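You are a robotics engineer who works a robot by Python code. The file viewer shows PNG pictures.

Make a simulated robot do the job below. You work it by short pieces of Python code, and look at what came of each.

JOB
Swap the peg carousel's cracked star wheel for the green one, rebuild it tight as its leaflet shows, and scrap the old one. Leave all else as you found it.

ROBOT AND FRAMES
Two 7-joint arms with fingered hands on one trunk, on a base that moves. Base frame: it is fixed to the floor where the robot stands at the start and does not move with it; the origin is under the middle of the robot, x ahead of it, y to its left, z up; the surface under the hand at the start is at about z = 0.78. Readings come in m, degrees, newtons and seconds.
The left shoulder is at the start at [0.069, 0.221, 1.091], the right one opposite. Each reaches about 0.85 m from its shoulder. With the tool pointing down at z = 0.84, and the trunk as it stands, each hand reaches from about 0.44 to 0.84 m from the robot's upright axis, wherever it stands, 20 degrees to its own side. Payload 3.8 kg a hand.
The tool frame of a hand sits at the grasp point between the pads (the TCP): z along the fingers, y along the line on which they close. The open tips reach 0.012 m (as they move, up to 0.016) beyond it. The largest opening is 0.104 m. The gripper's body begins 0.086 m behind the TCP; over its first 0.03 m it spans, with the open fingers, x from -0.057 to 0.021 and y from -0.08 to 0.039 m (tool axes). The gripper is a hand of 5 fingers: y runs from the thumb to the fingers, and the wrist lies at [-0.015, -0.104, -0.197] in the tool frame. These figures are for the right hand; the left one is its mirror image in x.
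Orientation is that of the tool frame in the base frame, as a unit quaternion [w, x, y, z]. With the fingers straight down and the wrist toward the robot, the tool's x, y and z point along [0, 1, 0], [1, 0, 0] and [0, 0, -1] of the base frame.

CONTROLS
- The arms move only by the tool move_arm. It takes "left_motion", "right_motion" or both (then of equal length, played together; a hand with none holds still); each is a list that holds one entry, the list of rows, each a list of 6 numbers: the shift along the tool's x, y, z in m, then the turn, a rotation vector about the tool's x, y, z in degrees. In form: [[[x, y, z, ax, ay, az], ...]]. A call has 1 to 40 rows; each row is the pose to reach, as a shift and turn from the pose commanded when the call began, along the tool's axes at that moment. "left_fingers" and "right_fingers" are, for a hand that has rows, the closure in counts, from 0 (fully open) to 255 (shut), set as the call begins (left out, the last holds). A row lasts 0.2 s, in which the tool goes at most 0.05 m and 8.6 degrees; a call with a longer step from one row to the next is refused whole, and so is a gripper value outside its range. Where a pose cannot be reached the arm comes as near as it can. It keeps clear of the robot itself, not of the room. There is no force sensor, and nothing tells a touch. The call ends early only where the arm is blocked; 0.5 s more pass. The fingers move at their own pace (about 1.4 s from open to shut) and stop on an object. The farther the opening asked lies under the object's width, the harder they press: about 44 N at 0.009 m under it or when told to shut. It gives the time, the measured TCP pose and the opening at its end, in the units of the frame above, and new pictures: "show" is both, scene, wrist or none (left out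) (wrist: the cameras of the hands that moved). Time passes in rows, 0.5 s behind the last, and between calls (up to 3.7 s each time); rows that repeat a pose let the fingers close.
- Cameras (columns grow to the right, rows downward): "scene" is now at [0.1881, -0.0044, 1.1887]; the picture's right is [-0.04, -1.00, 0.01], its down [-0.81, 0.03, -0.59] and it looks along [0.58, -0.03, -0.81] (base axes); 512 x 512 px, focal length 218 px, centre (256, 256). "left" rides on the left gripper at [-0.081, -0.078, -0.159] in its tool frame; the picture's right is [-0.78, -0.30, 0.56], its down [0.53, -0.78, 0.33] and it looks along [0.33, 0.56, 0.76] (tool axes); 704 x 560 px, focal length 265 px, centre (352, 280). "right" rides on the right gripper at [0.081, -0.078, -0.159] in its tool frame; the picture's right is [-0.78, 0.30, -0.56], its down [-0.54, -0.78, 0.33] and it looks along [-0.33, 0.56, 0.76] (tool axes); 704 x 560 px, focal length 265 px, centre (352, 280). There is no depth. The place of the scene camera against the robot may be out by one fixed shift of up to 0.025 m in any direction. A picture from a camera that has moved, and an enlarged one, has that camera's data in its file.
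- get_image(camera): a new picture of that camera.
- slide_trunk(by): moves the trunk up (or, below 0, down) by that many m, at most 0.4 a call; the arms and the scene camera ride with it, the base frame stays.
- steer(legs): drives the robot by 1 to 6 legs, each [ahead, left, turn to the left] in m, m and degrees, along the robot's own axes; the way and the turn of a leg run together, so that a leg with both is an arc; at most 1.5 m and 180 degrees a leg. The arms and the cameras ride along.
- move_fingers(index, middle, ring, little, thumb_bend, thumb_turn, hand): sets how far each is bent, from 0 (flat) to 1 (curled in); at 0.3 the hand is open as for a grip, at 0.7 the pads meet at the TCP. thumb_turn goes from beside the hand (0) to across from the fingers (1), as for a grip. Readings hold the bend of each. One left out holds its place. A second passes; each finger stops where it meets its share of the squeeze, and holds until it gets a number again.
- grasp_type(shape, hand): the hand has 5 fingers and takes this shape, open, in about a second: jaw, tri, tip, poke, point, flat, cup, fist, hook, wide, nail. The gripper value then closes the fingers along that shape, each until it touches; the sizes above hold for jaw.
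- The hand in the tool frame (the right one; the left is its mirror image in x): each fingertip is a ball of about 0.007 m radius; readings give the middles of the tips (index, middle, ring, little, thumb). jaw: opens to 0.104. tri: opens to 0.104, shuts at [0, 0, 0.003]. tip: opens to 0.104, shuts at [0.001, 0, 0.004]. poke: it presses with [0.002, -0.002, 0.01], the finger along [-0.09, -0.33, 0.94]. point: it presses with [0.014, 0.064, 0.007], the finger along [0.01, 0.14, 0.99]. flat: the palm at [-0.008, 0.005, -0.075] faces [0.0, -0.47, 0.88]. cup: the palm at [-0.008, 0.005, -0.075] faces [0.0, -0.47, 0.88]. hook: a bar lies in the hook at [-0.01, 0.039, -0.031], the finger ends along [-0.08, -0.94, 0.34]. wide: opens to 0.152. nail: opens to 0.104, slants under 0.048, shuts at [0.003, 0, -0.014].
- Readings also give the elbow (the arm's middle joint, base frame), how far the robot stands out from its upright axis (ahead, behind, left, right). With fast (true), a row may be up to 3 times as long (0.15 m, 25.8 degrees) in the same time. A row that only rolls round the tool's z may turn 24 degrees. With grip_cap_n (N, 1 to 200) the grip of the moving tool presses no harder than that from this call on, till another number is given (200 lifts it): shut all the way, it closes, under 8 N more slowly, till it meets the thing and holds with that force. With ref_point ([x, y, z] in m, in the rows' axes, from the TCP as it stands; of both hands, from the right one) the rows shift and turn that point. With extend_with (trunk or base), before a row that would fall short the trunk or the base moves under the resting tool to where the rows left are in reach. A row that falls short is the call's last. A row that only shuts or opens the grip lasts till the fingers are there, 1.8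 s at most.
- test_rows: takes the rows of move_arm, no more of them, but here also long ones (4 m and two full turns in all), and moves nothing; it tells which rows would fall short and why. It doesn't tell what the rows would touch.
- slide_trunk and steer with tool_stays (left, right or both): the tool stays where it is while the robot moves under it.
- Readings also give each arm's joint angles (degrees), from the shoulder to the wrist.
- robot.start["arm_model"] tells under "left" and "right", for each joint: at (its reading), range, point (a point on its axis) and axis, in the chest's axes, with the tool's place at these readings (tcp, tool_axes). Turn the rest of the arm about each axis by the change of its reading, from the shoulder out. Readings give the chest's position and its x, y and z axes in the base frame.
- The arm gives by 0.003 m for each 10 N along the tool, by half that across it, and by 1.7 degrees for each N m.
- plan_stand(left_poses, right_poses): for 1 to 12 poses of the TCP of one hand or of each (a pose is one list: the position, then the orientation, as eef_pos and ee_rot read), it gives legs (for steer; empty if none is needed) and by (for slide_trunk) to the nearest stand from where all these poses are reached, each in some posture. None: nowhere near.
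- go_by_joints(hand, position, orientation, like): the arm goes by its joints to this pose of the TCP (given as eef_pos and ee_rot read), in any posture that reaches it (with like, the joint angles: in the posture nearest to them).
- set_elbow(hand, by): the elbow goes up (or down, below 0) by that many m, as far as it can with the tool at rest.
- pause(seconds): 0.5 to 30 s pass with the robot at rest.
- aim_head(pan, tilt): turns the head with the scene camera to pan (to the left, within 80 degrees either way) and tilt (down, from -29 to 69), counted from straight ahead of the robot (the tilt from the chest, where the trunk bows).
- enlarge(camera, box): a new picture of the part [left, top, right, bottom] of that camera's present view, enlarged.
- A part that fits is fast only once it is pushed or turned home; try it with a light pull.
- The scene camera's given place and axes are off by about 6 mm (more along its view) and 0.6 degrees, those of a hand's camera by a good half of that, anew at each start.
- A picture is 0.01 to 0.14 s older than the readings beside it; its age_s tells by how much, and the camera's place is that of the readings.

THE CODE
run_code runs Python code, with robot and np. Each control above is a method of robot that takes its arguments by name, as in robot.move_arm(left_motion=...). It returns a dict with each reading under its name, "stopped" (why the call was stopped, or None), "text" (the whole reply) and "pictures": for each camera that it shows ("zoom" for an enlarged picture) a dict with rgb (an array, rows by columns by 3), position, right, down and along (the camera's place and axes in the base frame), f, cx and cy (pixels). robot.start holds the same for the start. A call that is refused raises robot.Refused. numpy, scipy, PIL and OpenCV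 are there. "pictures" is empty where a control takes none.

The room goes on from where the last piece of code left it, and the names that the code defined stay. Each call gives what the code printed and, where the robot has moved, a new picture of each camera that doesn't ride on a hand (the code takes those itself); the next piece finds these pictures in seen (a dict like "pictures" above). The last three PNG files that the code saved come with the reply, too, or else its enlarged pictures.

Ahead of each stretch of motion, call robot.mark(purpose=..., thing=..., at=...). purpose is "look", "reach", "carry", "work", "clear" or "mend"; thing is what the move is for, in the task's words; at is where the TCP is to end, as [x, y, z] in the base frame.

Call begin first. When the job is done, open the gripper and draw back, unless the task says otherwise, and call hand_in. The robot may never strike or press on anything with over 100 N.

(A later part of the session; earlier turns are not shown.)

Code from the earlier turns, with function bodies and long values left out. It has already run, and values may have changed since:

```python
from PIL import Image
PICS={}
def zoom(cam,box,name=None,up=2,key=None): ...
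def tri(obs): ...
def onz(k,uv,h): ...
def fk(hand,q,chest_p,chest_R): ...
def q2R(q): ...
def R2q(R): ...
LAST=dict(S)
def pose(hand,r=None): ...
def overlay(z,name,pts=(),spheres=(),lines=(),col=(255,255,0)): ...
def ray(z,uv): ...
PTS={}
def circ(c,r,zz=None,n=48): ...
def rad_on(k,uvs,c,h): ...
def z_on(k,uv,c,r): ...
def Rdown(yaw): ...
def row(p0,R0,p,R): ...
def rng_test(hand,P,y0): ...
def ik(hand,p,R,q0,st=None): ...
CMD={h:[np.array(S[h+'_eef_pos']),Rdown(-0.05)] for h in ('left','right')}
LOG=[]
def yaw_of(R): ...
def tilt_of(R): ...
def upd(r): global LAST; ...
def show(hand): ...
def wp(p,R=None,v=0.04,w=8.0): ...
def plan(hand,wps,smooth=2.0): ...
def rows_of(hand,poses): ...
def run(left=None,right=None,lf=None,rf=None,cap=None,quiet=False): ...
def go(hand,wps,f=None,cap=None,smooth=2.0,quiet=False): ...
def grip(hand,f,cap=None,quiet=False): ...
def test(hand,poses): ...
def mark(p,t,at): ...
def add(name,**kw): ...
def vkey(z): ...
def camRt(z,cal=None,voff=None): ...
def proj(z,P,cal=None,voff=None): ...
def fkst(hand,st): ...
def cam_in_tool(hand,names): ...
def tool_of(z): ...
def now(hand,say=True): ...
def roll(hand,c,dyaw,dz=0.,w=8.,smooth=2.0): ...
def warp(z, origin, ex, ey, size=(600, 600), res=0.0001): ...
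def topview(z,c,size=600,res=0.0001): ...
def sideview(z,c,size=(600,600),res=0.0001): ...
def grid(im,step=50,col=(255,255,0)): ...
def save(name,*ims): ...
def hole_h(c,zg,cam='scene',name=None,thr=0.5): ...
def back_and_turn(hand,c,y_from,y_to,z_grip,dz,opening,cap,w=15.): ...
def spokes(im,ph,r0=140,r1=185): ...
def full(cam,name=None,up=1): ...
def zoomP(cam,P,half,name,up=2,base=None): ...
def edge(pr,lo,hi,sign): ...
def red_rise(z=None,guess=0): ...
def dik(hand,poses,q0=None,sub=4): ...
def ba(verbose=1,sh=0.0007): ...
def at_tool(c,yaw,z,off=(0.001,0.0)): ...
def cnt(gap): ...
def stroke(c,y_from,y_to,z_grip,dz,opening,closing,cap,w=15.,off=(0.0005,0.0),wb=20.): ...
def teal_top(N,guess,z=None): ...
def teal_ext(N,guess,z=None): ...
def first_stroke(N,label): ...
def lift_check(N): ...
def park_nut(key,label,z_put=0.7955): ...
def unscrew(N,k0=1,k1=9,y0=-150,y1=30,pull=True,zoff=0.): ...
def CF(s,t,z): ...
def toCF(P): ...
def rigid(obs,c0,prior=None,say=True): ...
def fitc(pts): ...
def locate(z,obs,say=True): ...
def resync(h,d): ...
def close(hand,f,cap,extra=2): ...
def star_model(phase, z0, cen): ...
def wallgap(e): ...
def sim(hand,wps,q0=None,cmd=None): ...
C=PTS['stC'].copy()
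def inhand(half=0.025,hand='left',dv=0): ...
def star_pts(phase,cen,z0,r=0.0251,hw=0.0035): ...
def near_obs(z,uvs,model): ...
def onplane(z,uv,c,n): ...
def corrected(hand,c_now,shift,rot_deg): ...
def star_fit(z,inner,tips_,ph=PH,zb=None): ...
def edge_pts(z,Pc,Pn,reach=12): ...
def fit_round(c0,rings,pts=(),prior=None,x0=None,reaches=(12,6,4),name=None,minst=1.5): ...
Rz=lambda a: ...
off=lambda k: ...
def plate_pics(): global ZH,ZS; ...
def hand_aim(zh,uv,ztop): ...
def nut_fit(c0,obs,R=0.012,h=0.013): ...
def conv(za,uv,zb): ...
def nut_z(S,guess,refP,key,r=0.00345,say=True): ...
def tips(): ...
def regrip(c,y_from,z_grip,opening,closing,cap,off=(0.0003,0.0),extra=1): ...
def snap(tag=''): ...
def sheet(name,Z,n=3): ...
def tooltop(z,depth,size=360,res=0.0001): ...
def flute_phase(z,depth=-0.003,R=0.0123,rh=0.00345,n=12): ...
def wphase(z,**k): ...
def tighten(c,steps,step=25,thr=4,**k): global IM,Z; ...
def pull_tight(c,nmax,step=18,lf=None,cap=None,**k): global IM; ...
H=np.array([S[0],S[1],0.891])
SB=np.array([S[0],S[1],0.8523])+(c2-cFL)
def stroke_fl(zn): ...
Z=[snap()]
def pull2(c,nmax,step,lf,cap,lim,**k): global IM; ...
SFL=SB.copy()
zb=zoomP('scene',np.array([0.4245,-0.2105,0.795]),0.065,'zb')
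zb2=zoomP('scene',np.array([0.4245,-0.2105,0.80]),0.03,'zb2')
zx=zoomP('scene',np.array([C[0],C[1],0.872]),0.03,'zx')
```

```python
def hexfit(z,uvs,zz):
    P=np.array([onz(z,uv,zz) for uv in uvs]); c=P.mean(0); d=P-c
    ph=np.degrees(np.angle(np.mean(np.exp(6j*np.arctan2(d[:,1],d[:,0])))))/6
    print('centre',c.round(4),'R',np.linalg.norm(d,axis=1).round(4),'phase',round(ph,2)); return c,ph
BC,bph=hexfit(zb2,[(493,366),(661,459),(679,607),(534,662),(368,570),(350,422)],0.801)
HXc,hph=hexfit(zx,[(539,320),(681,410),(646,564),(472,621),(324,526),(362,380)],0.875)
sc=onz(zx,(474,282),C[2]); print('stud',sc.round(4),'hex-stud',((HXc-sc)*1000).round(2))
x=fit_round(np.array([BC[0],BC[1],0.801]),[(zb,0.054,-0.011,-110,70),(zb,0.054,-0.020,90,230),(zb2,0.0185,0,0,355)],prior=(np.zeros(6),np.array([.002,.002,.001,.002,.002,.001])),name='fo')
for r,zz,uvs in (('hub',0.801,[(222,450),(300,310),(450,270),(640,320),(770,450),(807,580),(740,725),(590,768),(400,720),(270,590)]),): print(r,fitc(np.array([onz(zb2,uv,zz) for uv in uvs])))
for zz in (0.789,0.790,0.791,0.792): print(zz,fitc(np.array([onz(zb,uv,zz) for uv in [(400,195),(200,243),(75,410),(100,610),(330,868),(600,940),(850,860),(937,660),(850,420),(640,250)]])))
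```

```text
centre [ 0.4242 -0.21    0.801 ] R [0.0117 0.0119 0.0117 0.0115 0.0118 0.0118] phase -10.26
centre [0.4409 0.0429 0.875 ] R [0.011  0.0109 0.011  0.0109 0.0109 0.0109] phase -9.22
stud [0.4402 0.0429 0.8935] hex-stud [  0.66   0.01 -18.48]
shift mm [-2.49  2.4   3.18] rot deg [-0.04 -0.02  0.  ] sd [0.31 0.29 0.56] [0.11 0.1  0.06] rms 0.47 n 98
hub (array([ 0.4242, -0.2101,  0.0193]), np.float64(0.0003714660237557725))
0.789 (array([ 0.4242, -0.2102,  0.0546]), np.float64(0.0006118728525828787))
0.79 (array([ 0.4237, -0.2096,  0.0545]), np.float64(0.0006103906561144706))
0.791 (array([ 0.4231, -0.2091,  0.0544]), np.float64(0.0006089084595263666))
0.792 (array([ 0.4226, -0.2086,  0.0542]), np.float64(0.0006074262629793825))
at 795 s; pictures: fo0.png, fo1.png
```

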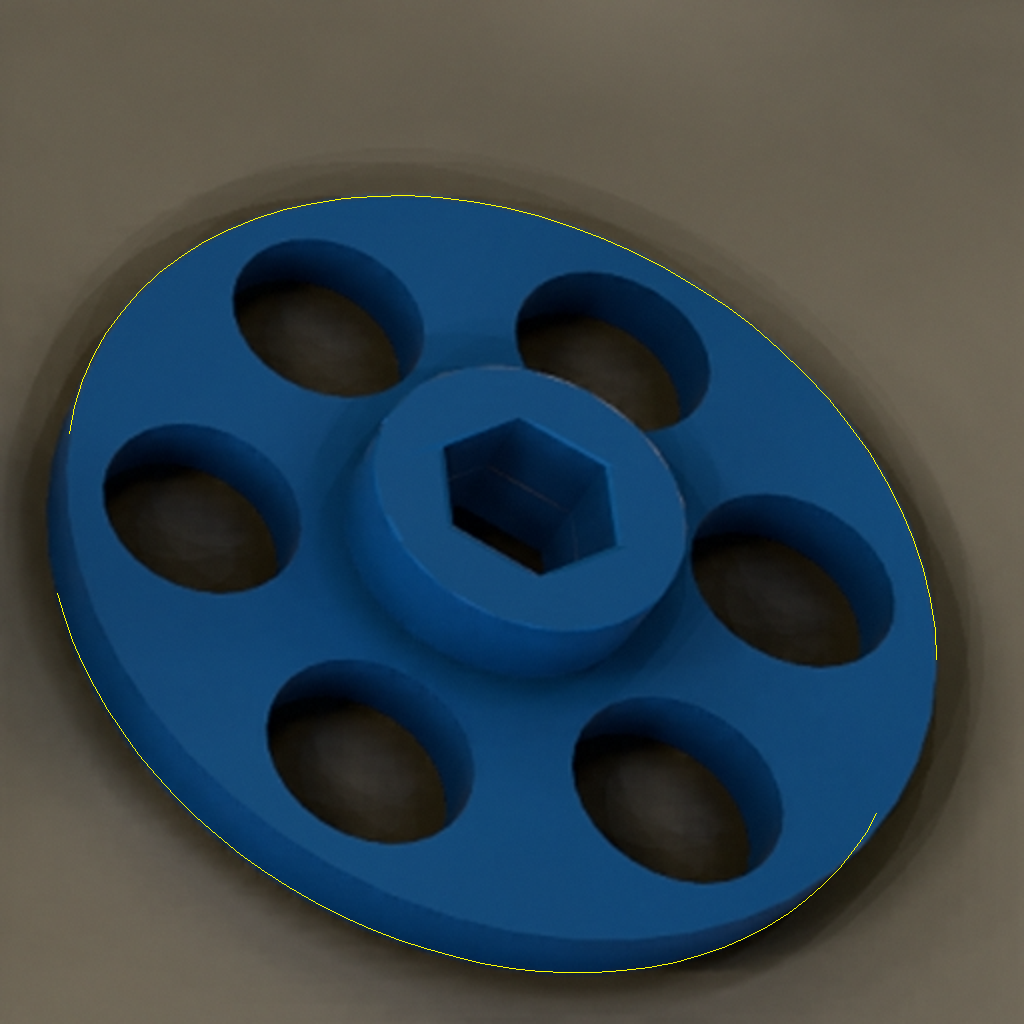

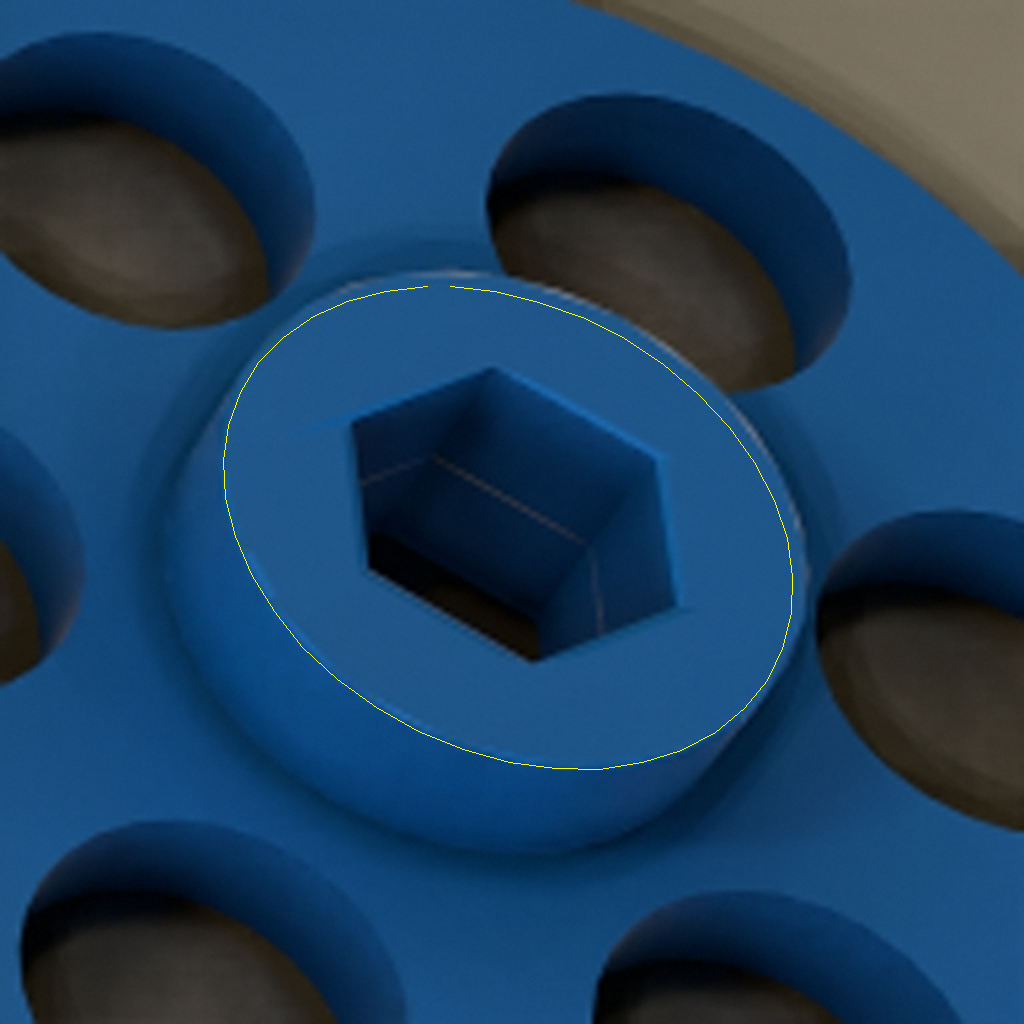

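```python
mark('clear','teal nut',[SFL[0],SFL[1],0.91])
p1,R1=CMD['left']
run(left=[(p1,R1)]*2,lf=150,quiet=True)
Z.append(snap()); w,im=wphase(Z[-1])
mark('reach','blue disc',[BC[0],BC[1],0.80])
go('left',[wp([p1[0],p1[1],0.897],R1,v=0.018),wp([0.41,0.09,0.92],-130,v=0.03),wp([0.42,-0.11,0.918],-106,v=0.045),wp([BC[0],BC[1],0.875],-101,v=0.035),wp([BC[0],BC[1],0.83],-101,v=0.018)],f=112,smooth=2)
zh=zoomP('left',BC,0.04,'zh'); overlay(zh,'zh',pts=[BC],lines=[circ(BC,0.0193)])
zf=zoomP('scene',np.array([*SFL[:2],0.866]),0.034,None)
save('a',grid(sideview(PICS['s3'],PTS['nFL']-[0,0,0.012],(380,520))),grid(sideview(zf,PTS['nFL']-[0,0,0.012],(380,520))),topview(zf,[SFL[0],SFL[1],0.8708],520,0.0001))
```

```text
-137.0 lag -0.03 0.042 [[-0.0089, 0.0292, 0.0036], [0.0088, 0.0282, 0.0042], [-0.0001, -0.0299, 0.0037]]
   in-hand 23.0 [1.4 1.4] world 20.0
left t 800.0 p [ 0.4254 -0.2091  0.8293] yaw -101.3 err mm [ 1.2  0.9 -0.7] deg [-0.13 -0.1  -0.25] gap 0.0581
at 800 s; pictures: scene, zh.png, a.png
```

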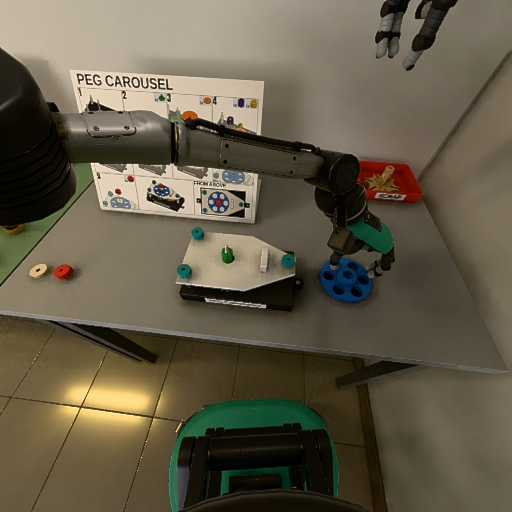

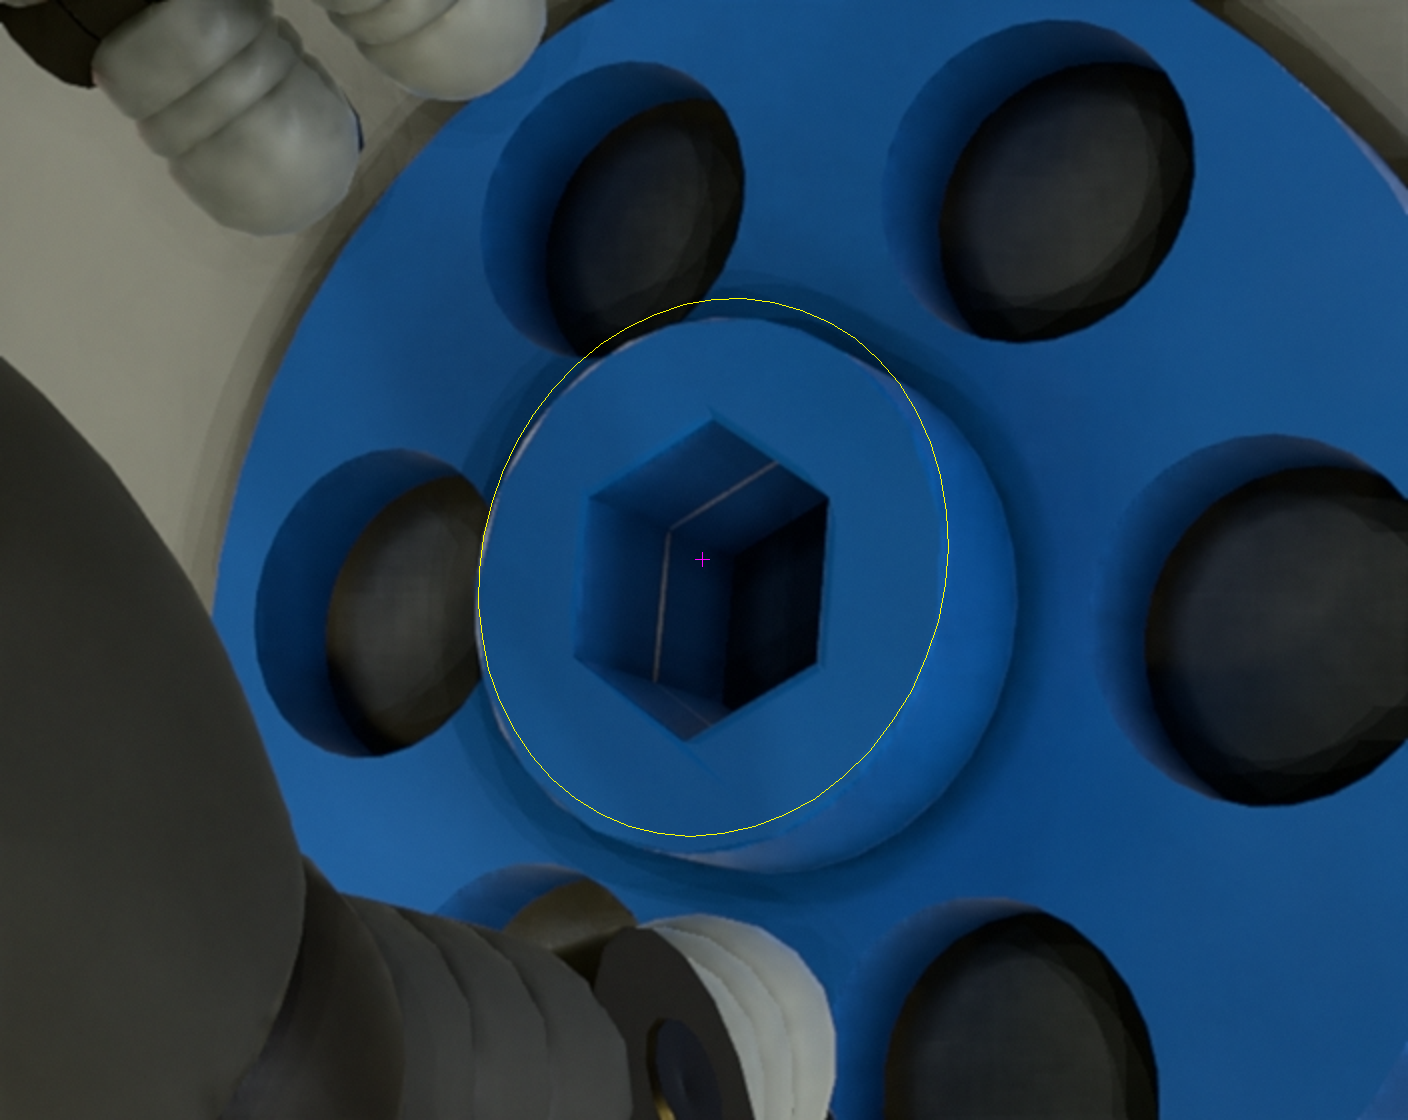

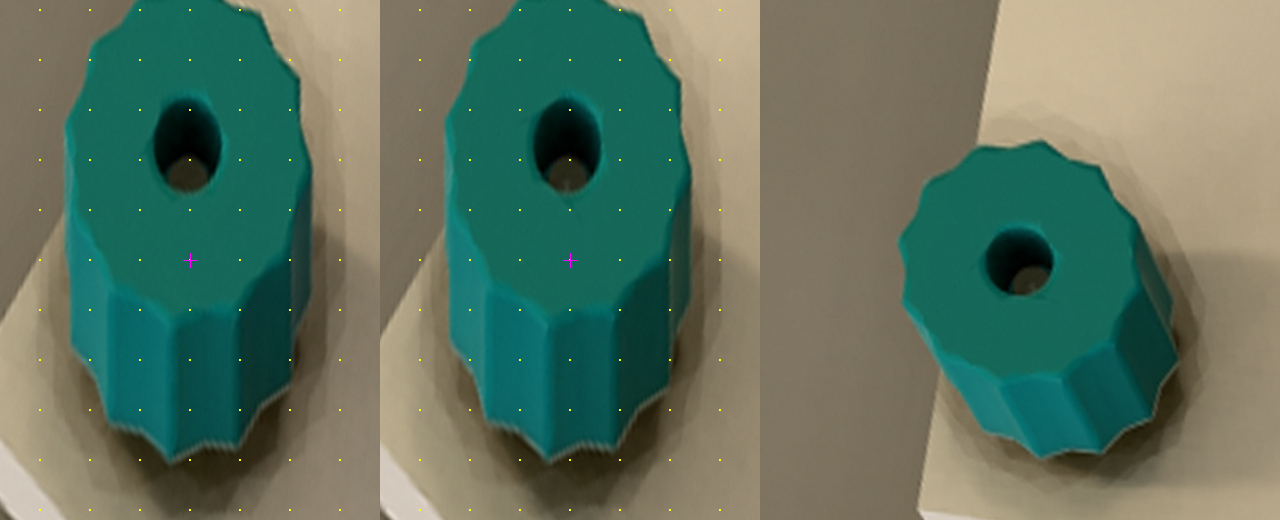

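```python
go('left',[wp([BC[0],BC[1]+0.0003,0.7998],-101,v=0.012)])
close('left',255,15,3)
assert 0.02<LAST['left_finger_gap']<0.036
mark('carry','blue disc',[C[0],C[1],0.873])
go('left',[wp([BC[0],BC[1],0.82],-101,v=0.01),wp([BC[0],BC[1]+0.01,0.885],-101,v=0.025),wp([0.43,-0.13,0.93],-100.5,v=0.035),wp([HXc[0],HXc[1]-0.008,0.932],-100,v=0.035),wp([HXc[0],HXc[1],0.922],-100,v=0.01),wp([HXc[0],HXc[1],0.899],-100,v=0.007)],smooth=2.5)
H=np.array([HXc[0],HXc[1],0.900])
zh=zoomP('left',H-[0,0,0.008],0.035,'zh'); zs=zoomP('scene',H-[0,0,0.008],0.062,'zs')
zs2=zoomP('scene',H-[0,0,0.003],0.03,'zs2'); zh2=zoomP('left',H-[0,0,0.008],0.075,None)
```

```text
left t 801.4 p [ 0.4246 -0.2087  0.8001] yaw -100.8 err mm [0.4 1.  0.3] deg [-0.11  0.01  0.22] gap 0.0581 
left t 803.1 p [ 0.4245 -0.2087  0.8004] yaw -100.8 err mm [0.3 1.  0.6] deg [-0.11  0.01  0.22] gap 0.04 
  tips [[-0.0071, 0.0238, 0.0039], [0.0076, 0.0288, 0.0042], [-0.0004, -0.0288, 0.003]]
Traceback (most recent call last):
  File "code180", line 4, in <module>
    assert 0.02<LAST['left_finger_gap']<0.036
           ^^^^^^^^^^^^^^^^^^^^^^^^^^^^^^^^^^
AssertionError
at 803 s; pictures: scene
```

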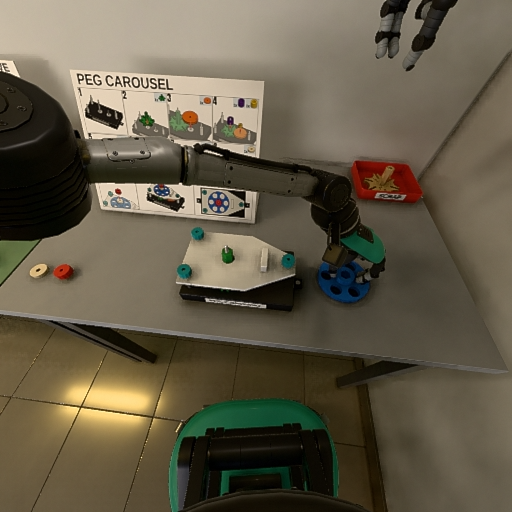

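```python
zh=zoomP('left',BC,0.05,'zh'); overlay(zh,'zh',pts=[BC],lines=[circ(BC,0.0193)])
zs=zoomP('scene',BC,0.06,'zs'); overlay(zs,'zs',lines=[circ(BC,0.0193),circ(BC,0.0546,0.789)])
print(LAST['text'])
```

```text
time_s: 803.1
left_eef_pos: [0.4245, -0.2087, 0.8004]
left_ee_rot: [0.001, 0.996, -0.094, 0.0]
left_finger_gap: 0.04
left_shape: tri
left_bend: [0.57, 0.53, 0.97, 0.98, 0.54, 1.0]
left_fingertips: [[-0.0071, 0.0238, 0.0039], [0.0076, 0.0288, 0.0042], [0.0248, -0.007, -0.0587], [0.0357, -0.0085, -0.0649], [-0.0004, -0.0288, 0.003]]
left_joint angles: [106.7, -1.3, -111.2, 78.2, 122.8, -38.0, -38.2]
left_elbow: [0.36, 0.1841, 1.1059]
right_eef_pos: [0.5865, -0.2093, 1.1224]
right_ee_rot: [0.003, 0.655, 0.755, -0.001]
right_finger_gap: 0.0381
right_shape: tri
right_bend: [0.55, 0.56, 0.95, 0.96, 0.56, 1.0]
right_fingertips: [[0.009, 0.0274, 0.0033], [-0.0092, 0.0261, 0.0032], [-0.0256, -0.0073, -0.0548], [-0.0372, -0.0083, -0.062], [0.0001, -0.0267, 0.0024]]
right_joint angles: [103.3, 44.5, -51.9, 91.8, -110.8, 98.4, -149.5]
right_elbow: [0.2921, -0.4101, 1.1099]
left joints allow a turn about the tool's z of: [50.0, -30.0]
trunk travel left (down, up): [-0.175, 0.281]
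robot x, y, heading: [-0.0009, 0.0016, -0.1]
stands out: [0.651, 0.325, 0.293, 0.489]
chest position: [0.0309, -0.0003, 1.0974]
chest axes: [[0.9782, 0.0001, -0.2076], [-0.0001, 1.0, 0.0], [0.2076, 0.0, 0.9782]]
head pan, tilt: [-2.4, 42.3]
at 803 s; pictures: zh.png, zs.png
```

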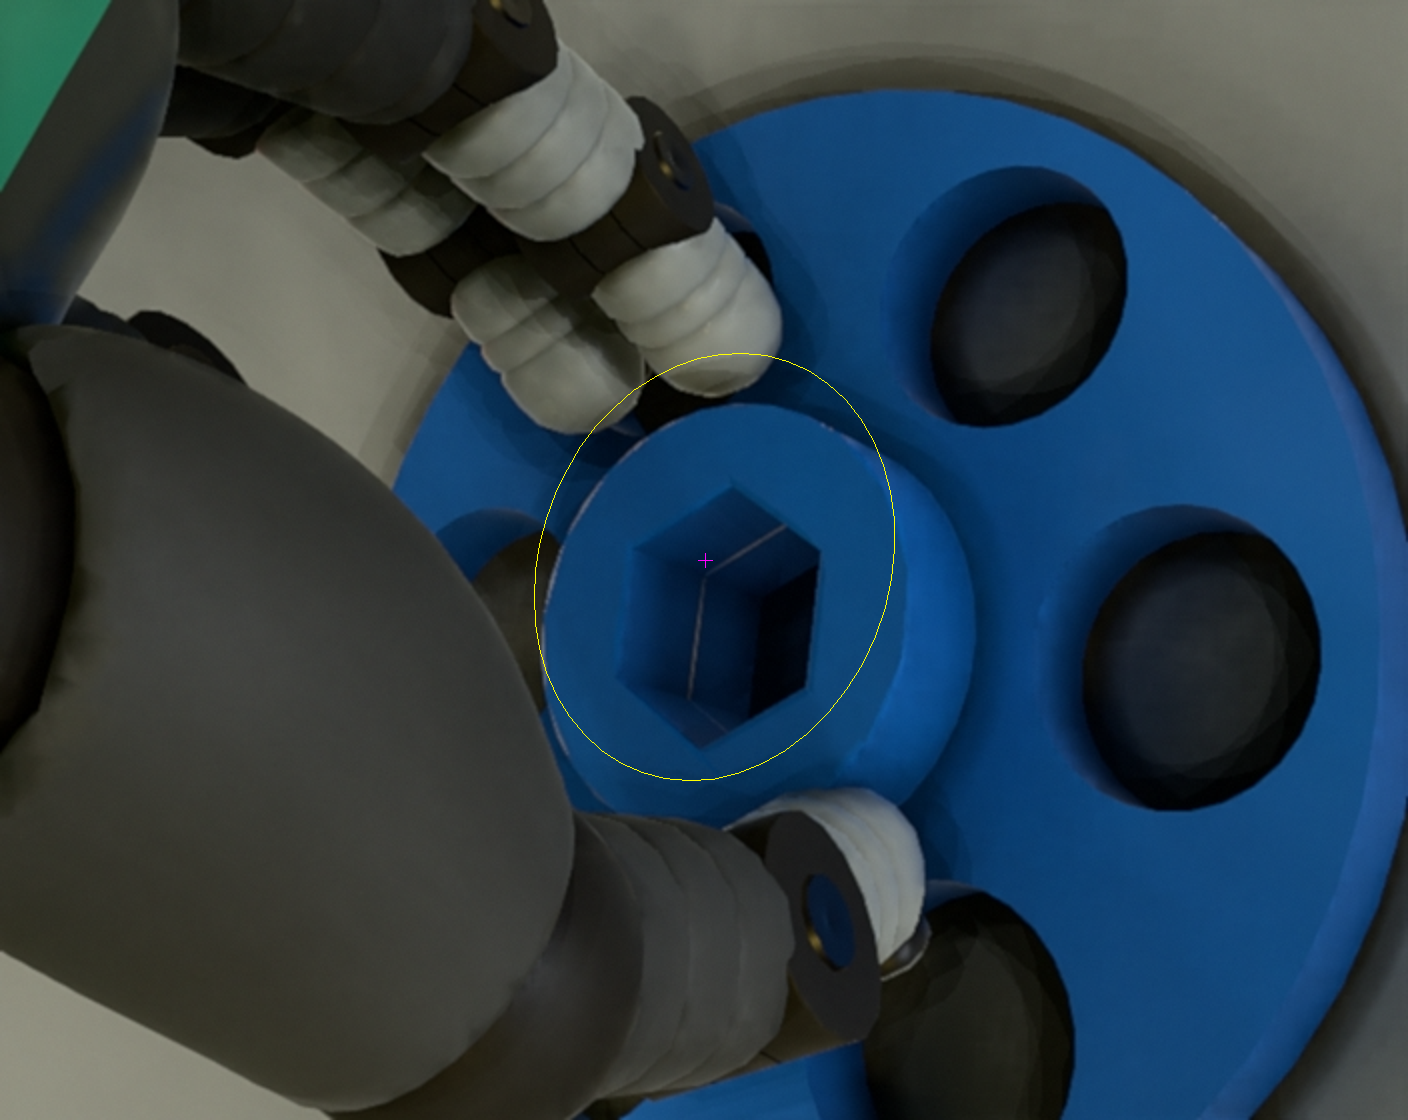

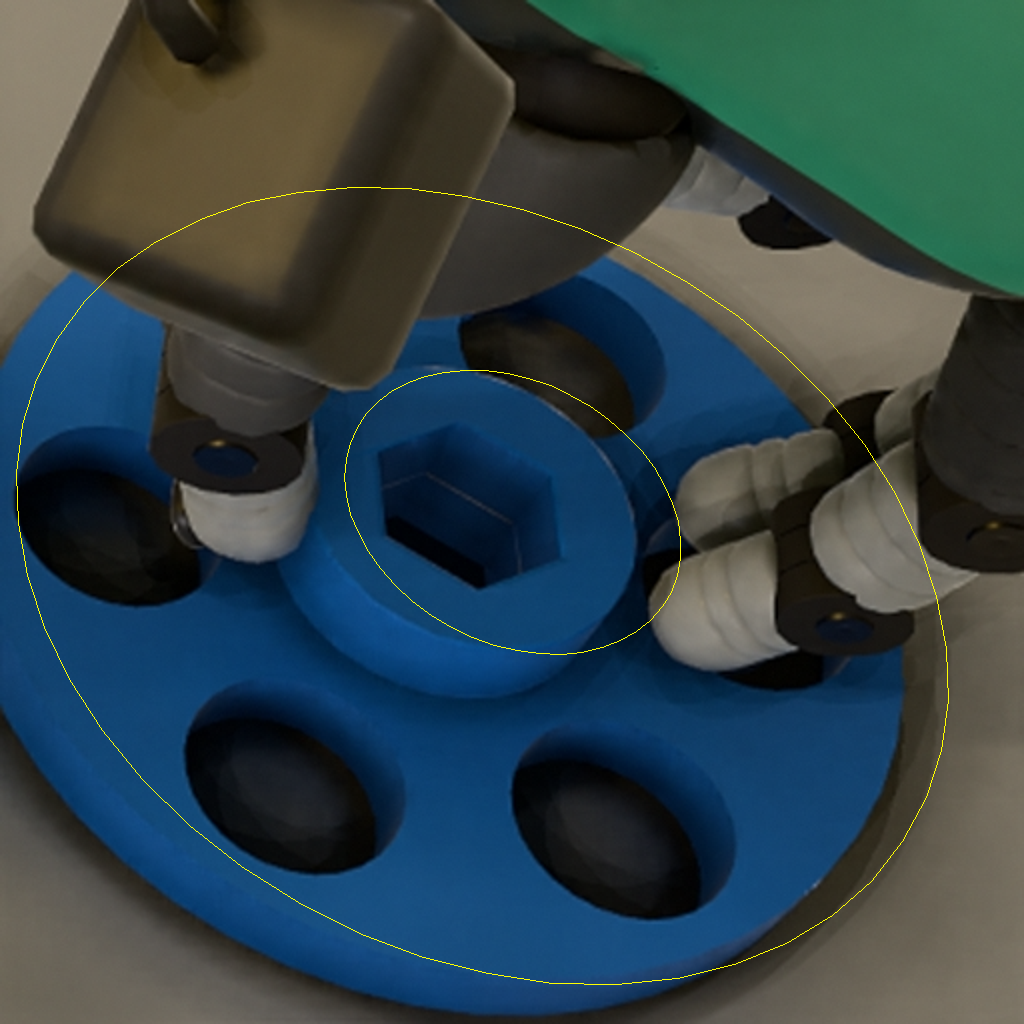

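```python
B2,bph2=hexfit(zs,[(459,424),(552,473),(562,558),(481,590),(386,534),(378,455)],0.801)
locate(zh,[(B2+0.0117*np.array([np.cos(np.radians(bph2+a)),np.sin(np.radians(bph2+a)),0]),uv) for a,uv in zip(range(0,360,60),[(615,680),(700,748),(806,689),(821,551),(735,487),(634,549)])])
p,R=tool_of(zh)
print(tri([(zs,(702,616)),(zh,(716,332))]),tri([(zs,(728,502)),(zh,(580,372))]))
```

```text
centre [ 0.4249 -0.2051  0.801 ] R [0.0113 0.0118 0.0116 0.0115 0.0115 0.0115] phase -10.32
cam corr [-1.1  -0.05  0.11] rms 0.99 true-cmd [-0.67  0.92  0.21] [-0.01  0.11  0.1 ]
(array([ 0.412, -0.231,  0.796]), [0.2, 0.2]) (array([ 0.4253, -0.2372,  0.7987]), [0.1, 0.1])
at 803 s; pictures: none, as the robot has not moved
```

```python
mark('mend','blue disc',[0.4254,-0.2058,0.8016])
p1,R1=CMD['left']
go('left',[wp([p1[0],p1[1],0.8018],R1,v=0.002),wp([0.4254,-0.2058,0.8017],R1,v=0.003)],f=125,smooth=1)
close('left',255,15,3)
zh=zoomP('left',B2,0.05,'zh')
```

```text
left t 805.0 p [ 0.4262 -0.2058  0.8012] yaw -100.8 err mm [ 0.8  0.  -0.5] deg [0.   0.   0.22] gap 0.0528 
left t 806.7 p [ 0.4266 -0.2058  0.8016] yaw -100.8 err mm [ 1.2  0.  -0.1] deg [-0.11  0.01  0.22] gap 0.0389 
  tips [[-0.0068, 0.0228, 0.0046], [0.0075, 0.0274, 0.0044], [0.0001, -0.0303, 0.003]]
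at 807 s; pictures: scene, zh.png
```

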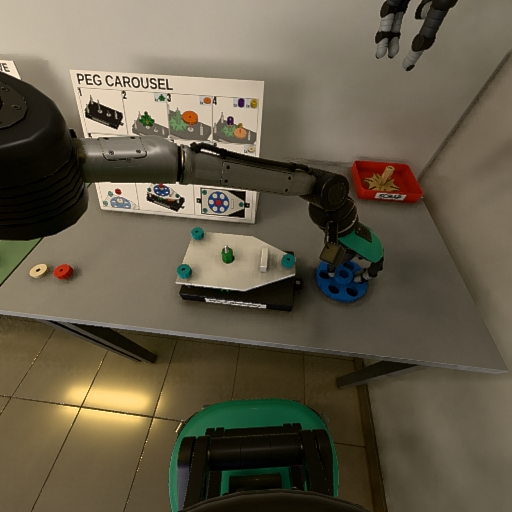

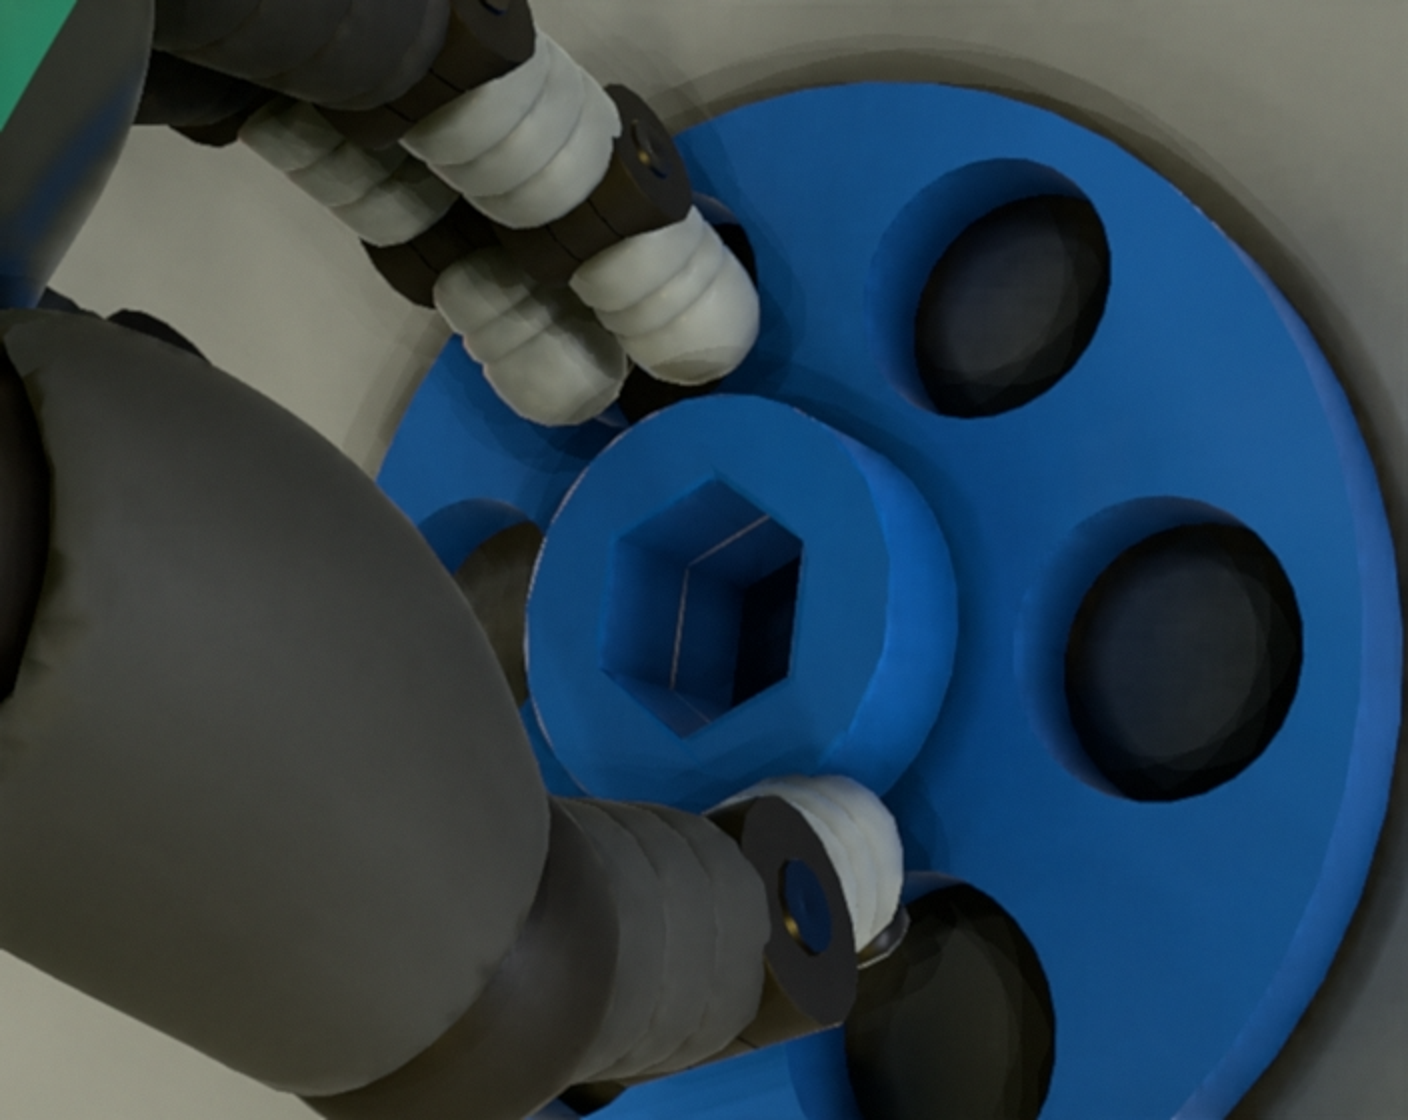

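```python
save('a',PICS['b0']['rgb'],PICS['b1']['rgb']); save('b',PICS['s11']['rgb'])
p,R=CMD['left']
zs=zoomP('scene',p+R@[0,0.025,0.004],0.03,'zs')
zf=zoomP('left',p+R@[0,0.022,0.004],0.022,'zf')
```

```text
at 807 s; pictures: b.png, zs.png, zf.png
```

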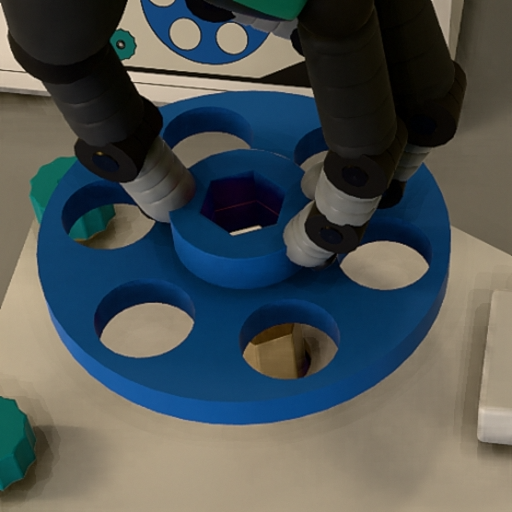

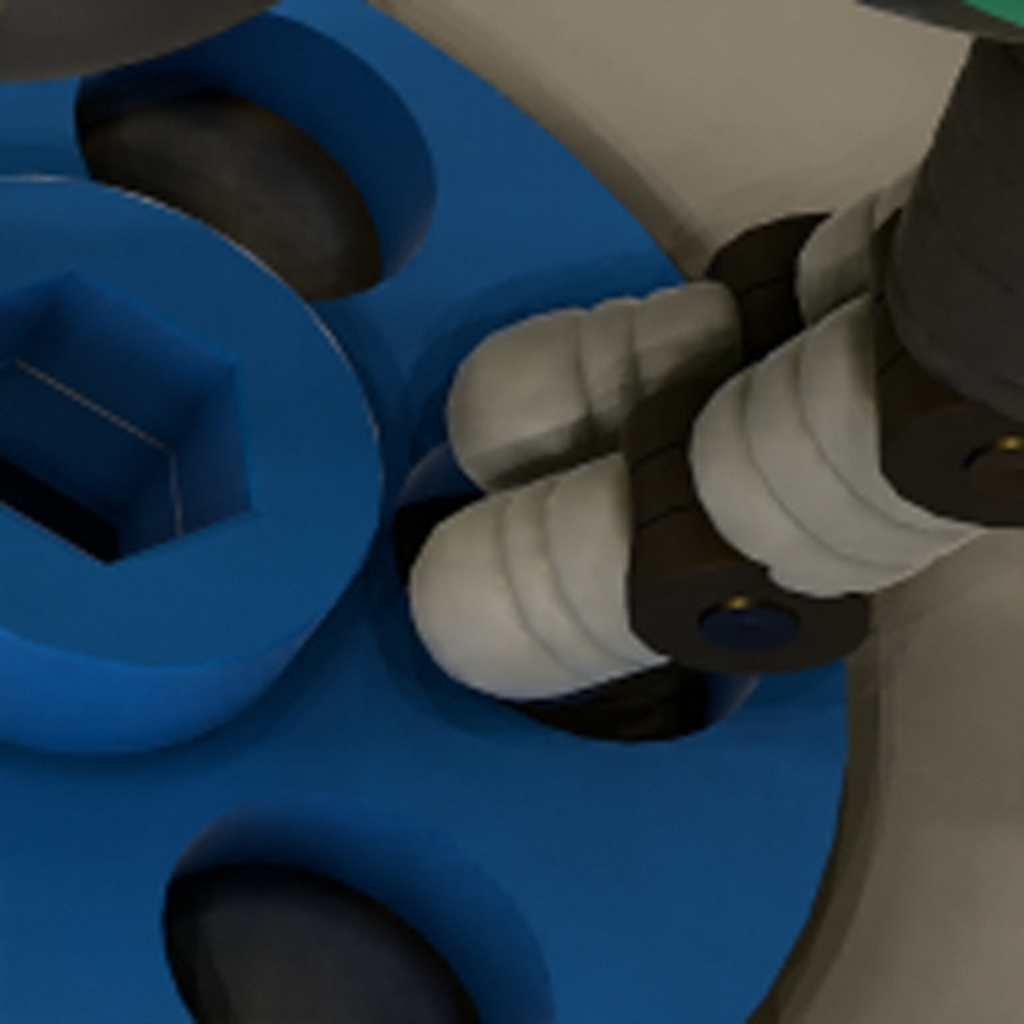

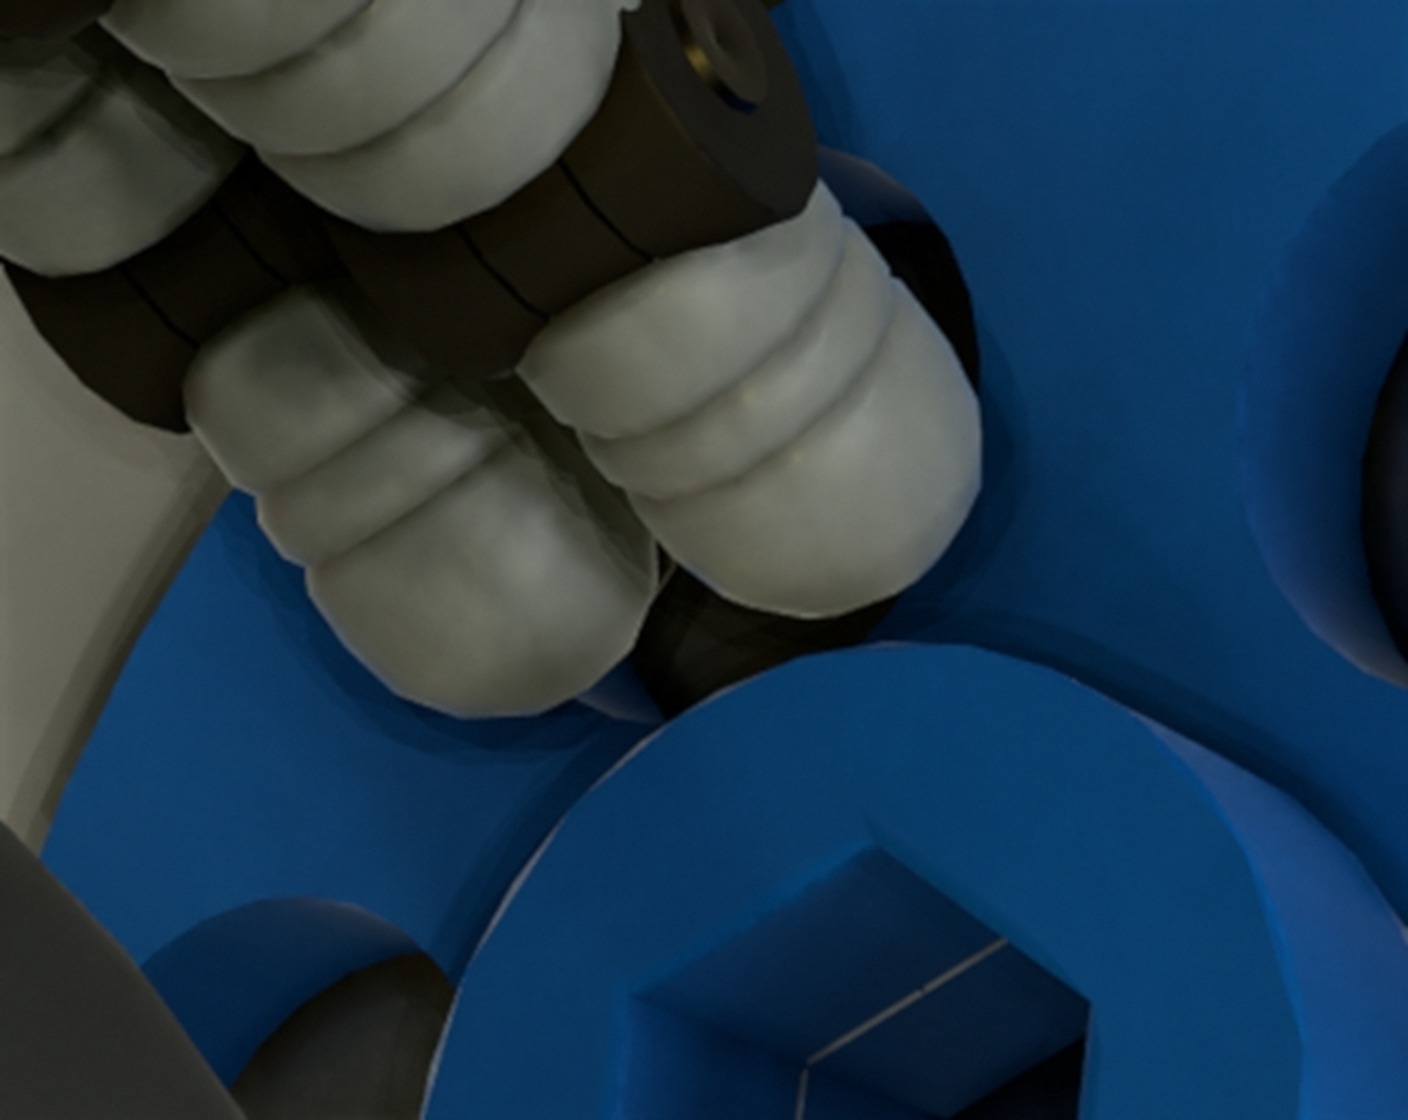

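```python
for k in ('b0','b1','b2'):
    z=PICS[k]; print(k,z.get('up'),tool_of(z)[0].round(4))
    Image.fromarray(z['rgb']).resize((1408,1120),Image.BICUBIC).save(k+'.png')
```

```text
b0 2 [0.441  0.0421 0.8737]
b1 2 [0.4413 0.0422 0.8742]
b2 1 [0.4406 0.0424 0.9255]
at 807 s; pictures: b0.png, b1.png, b2.png
```

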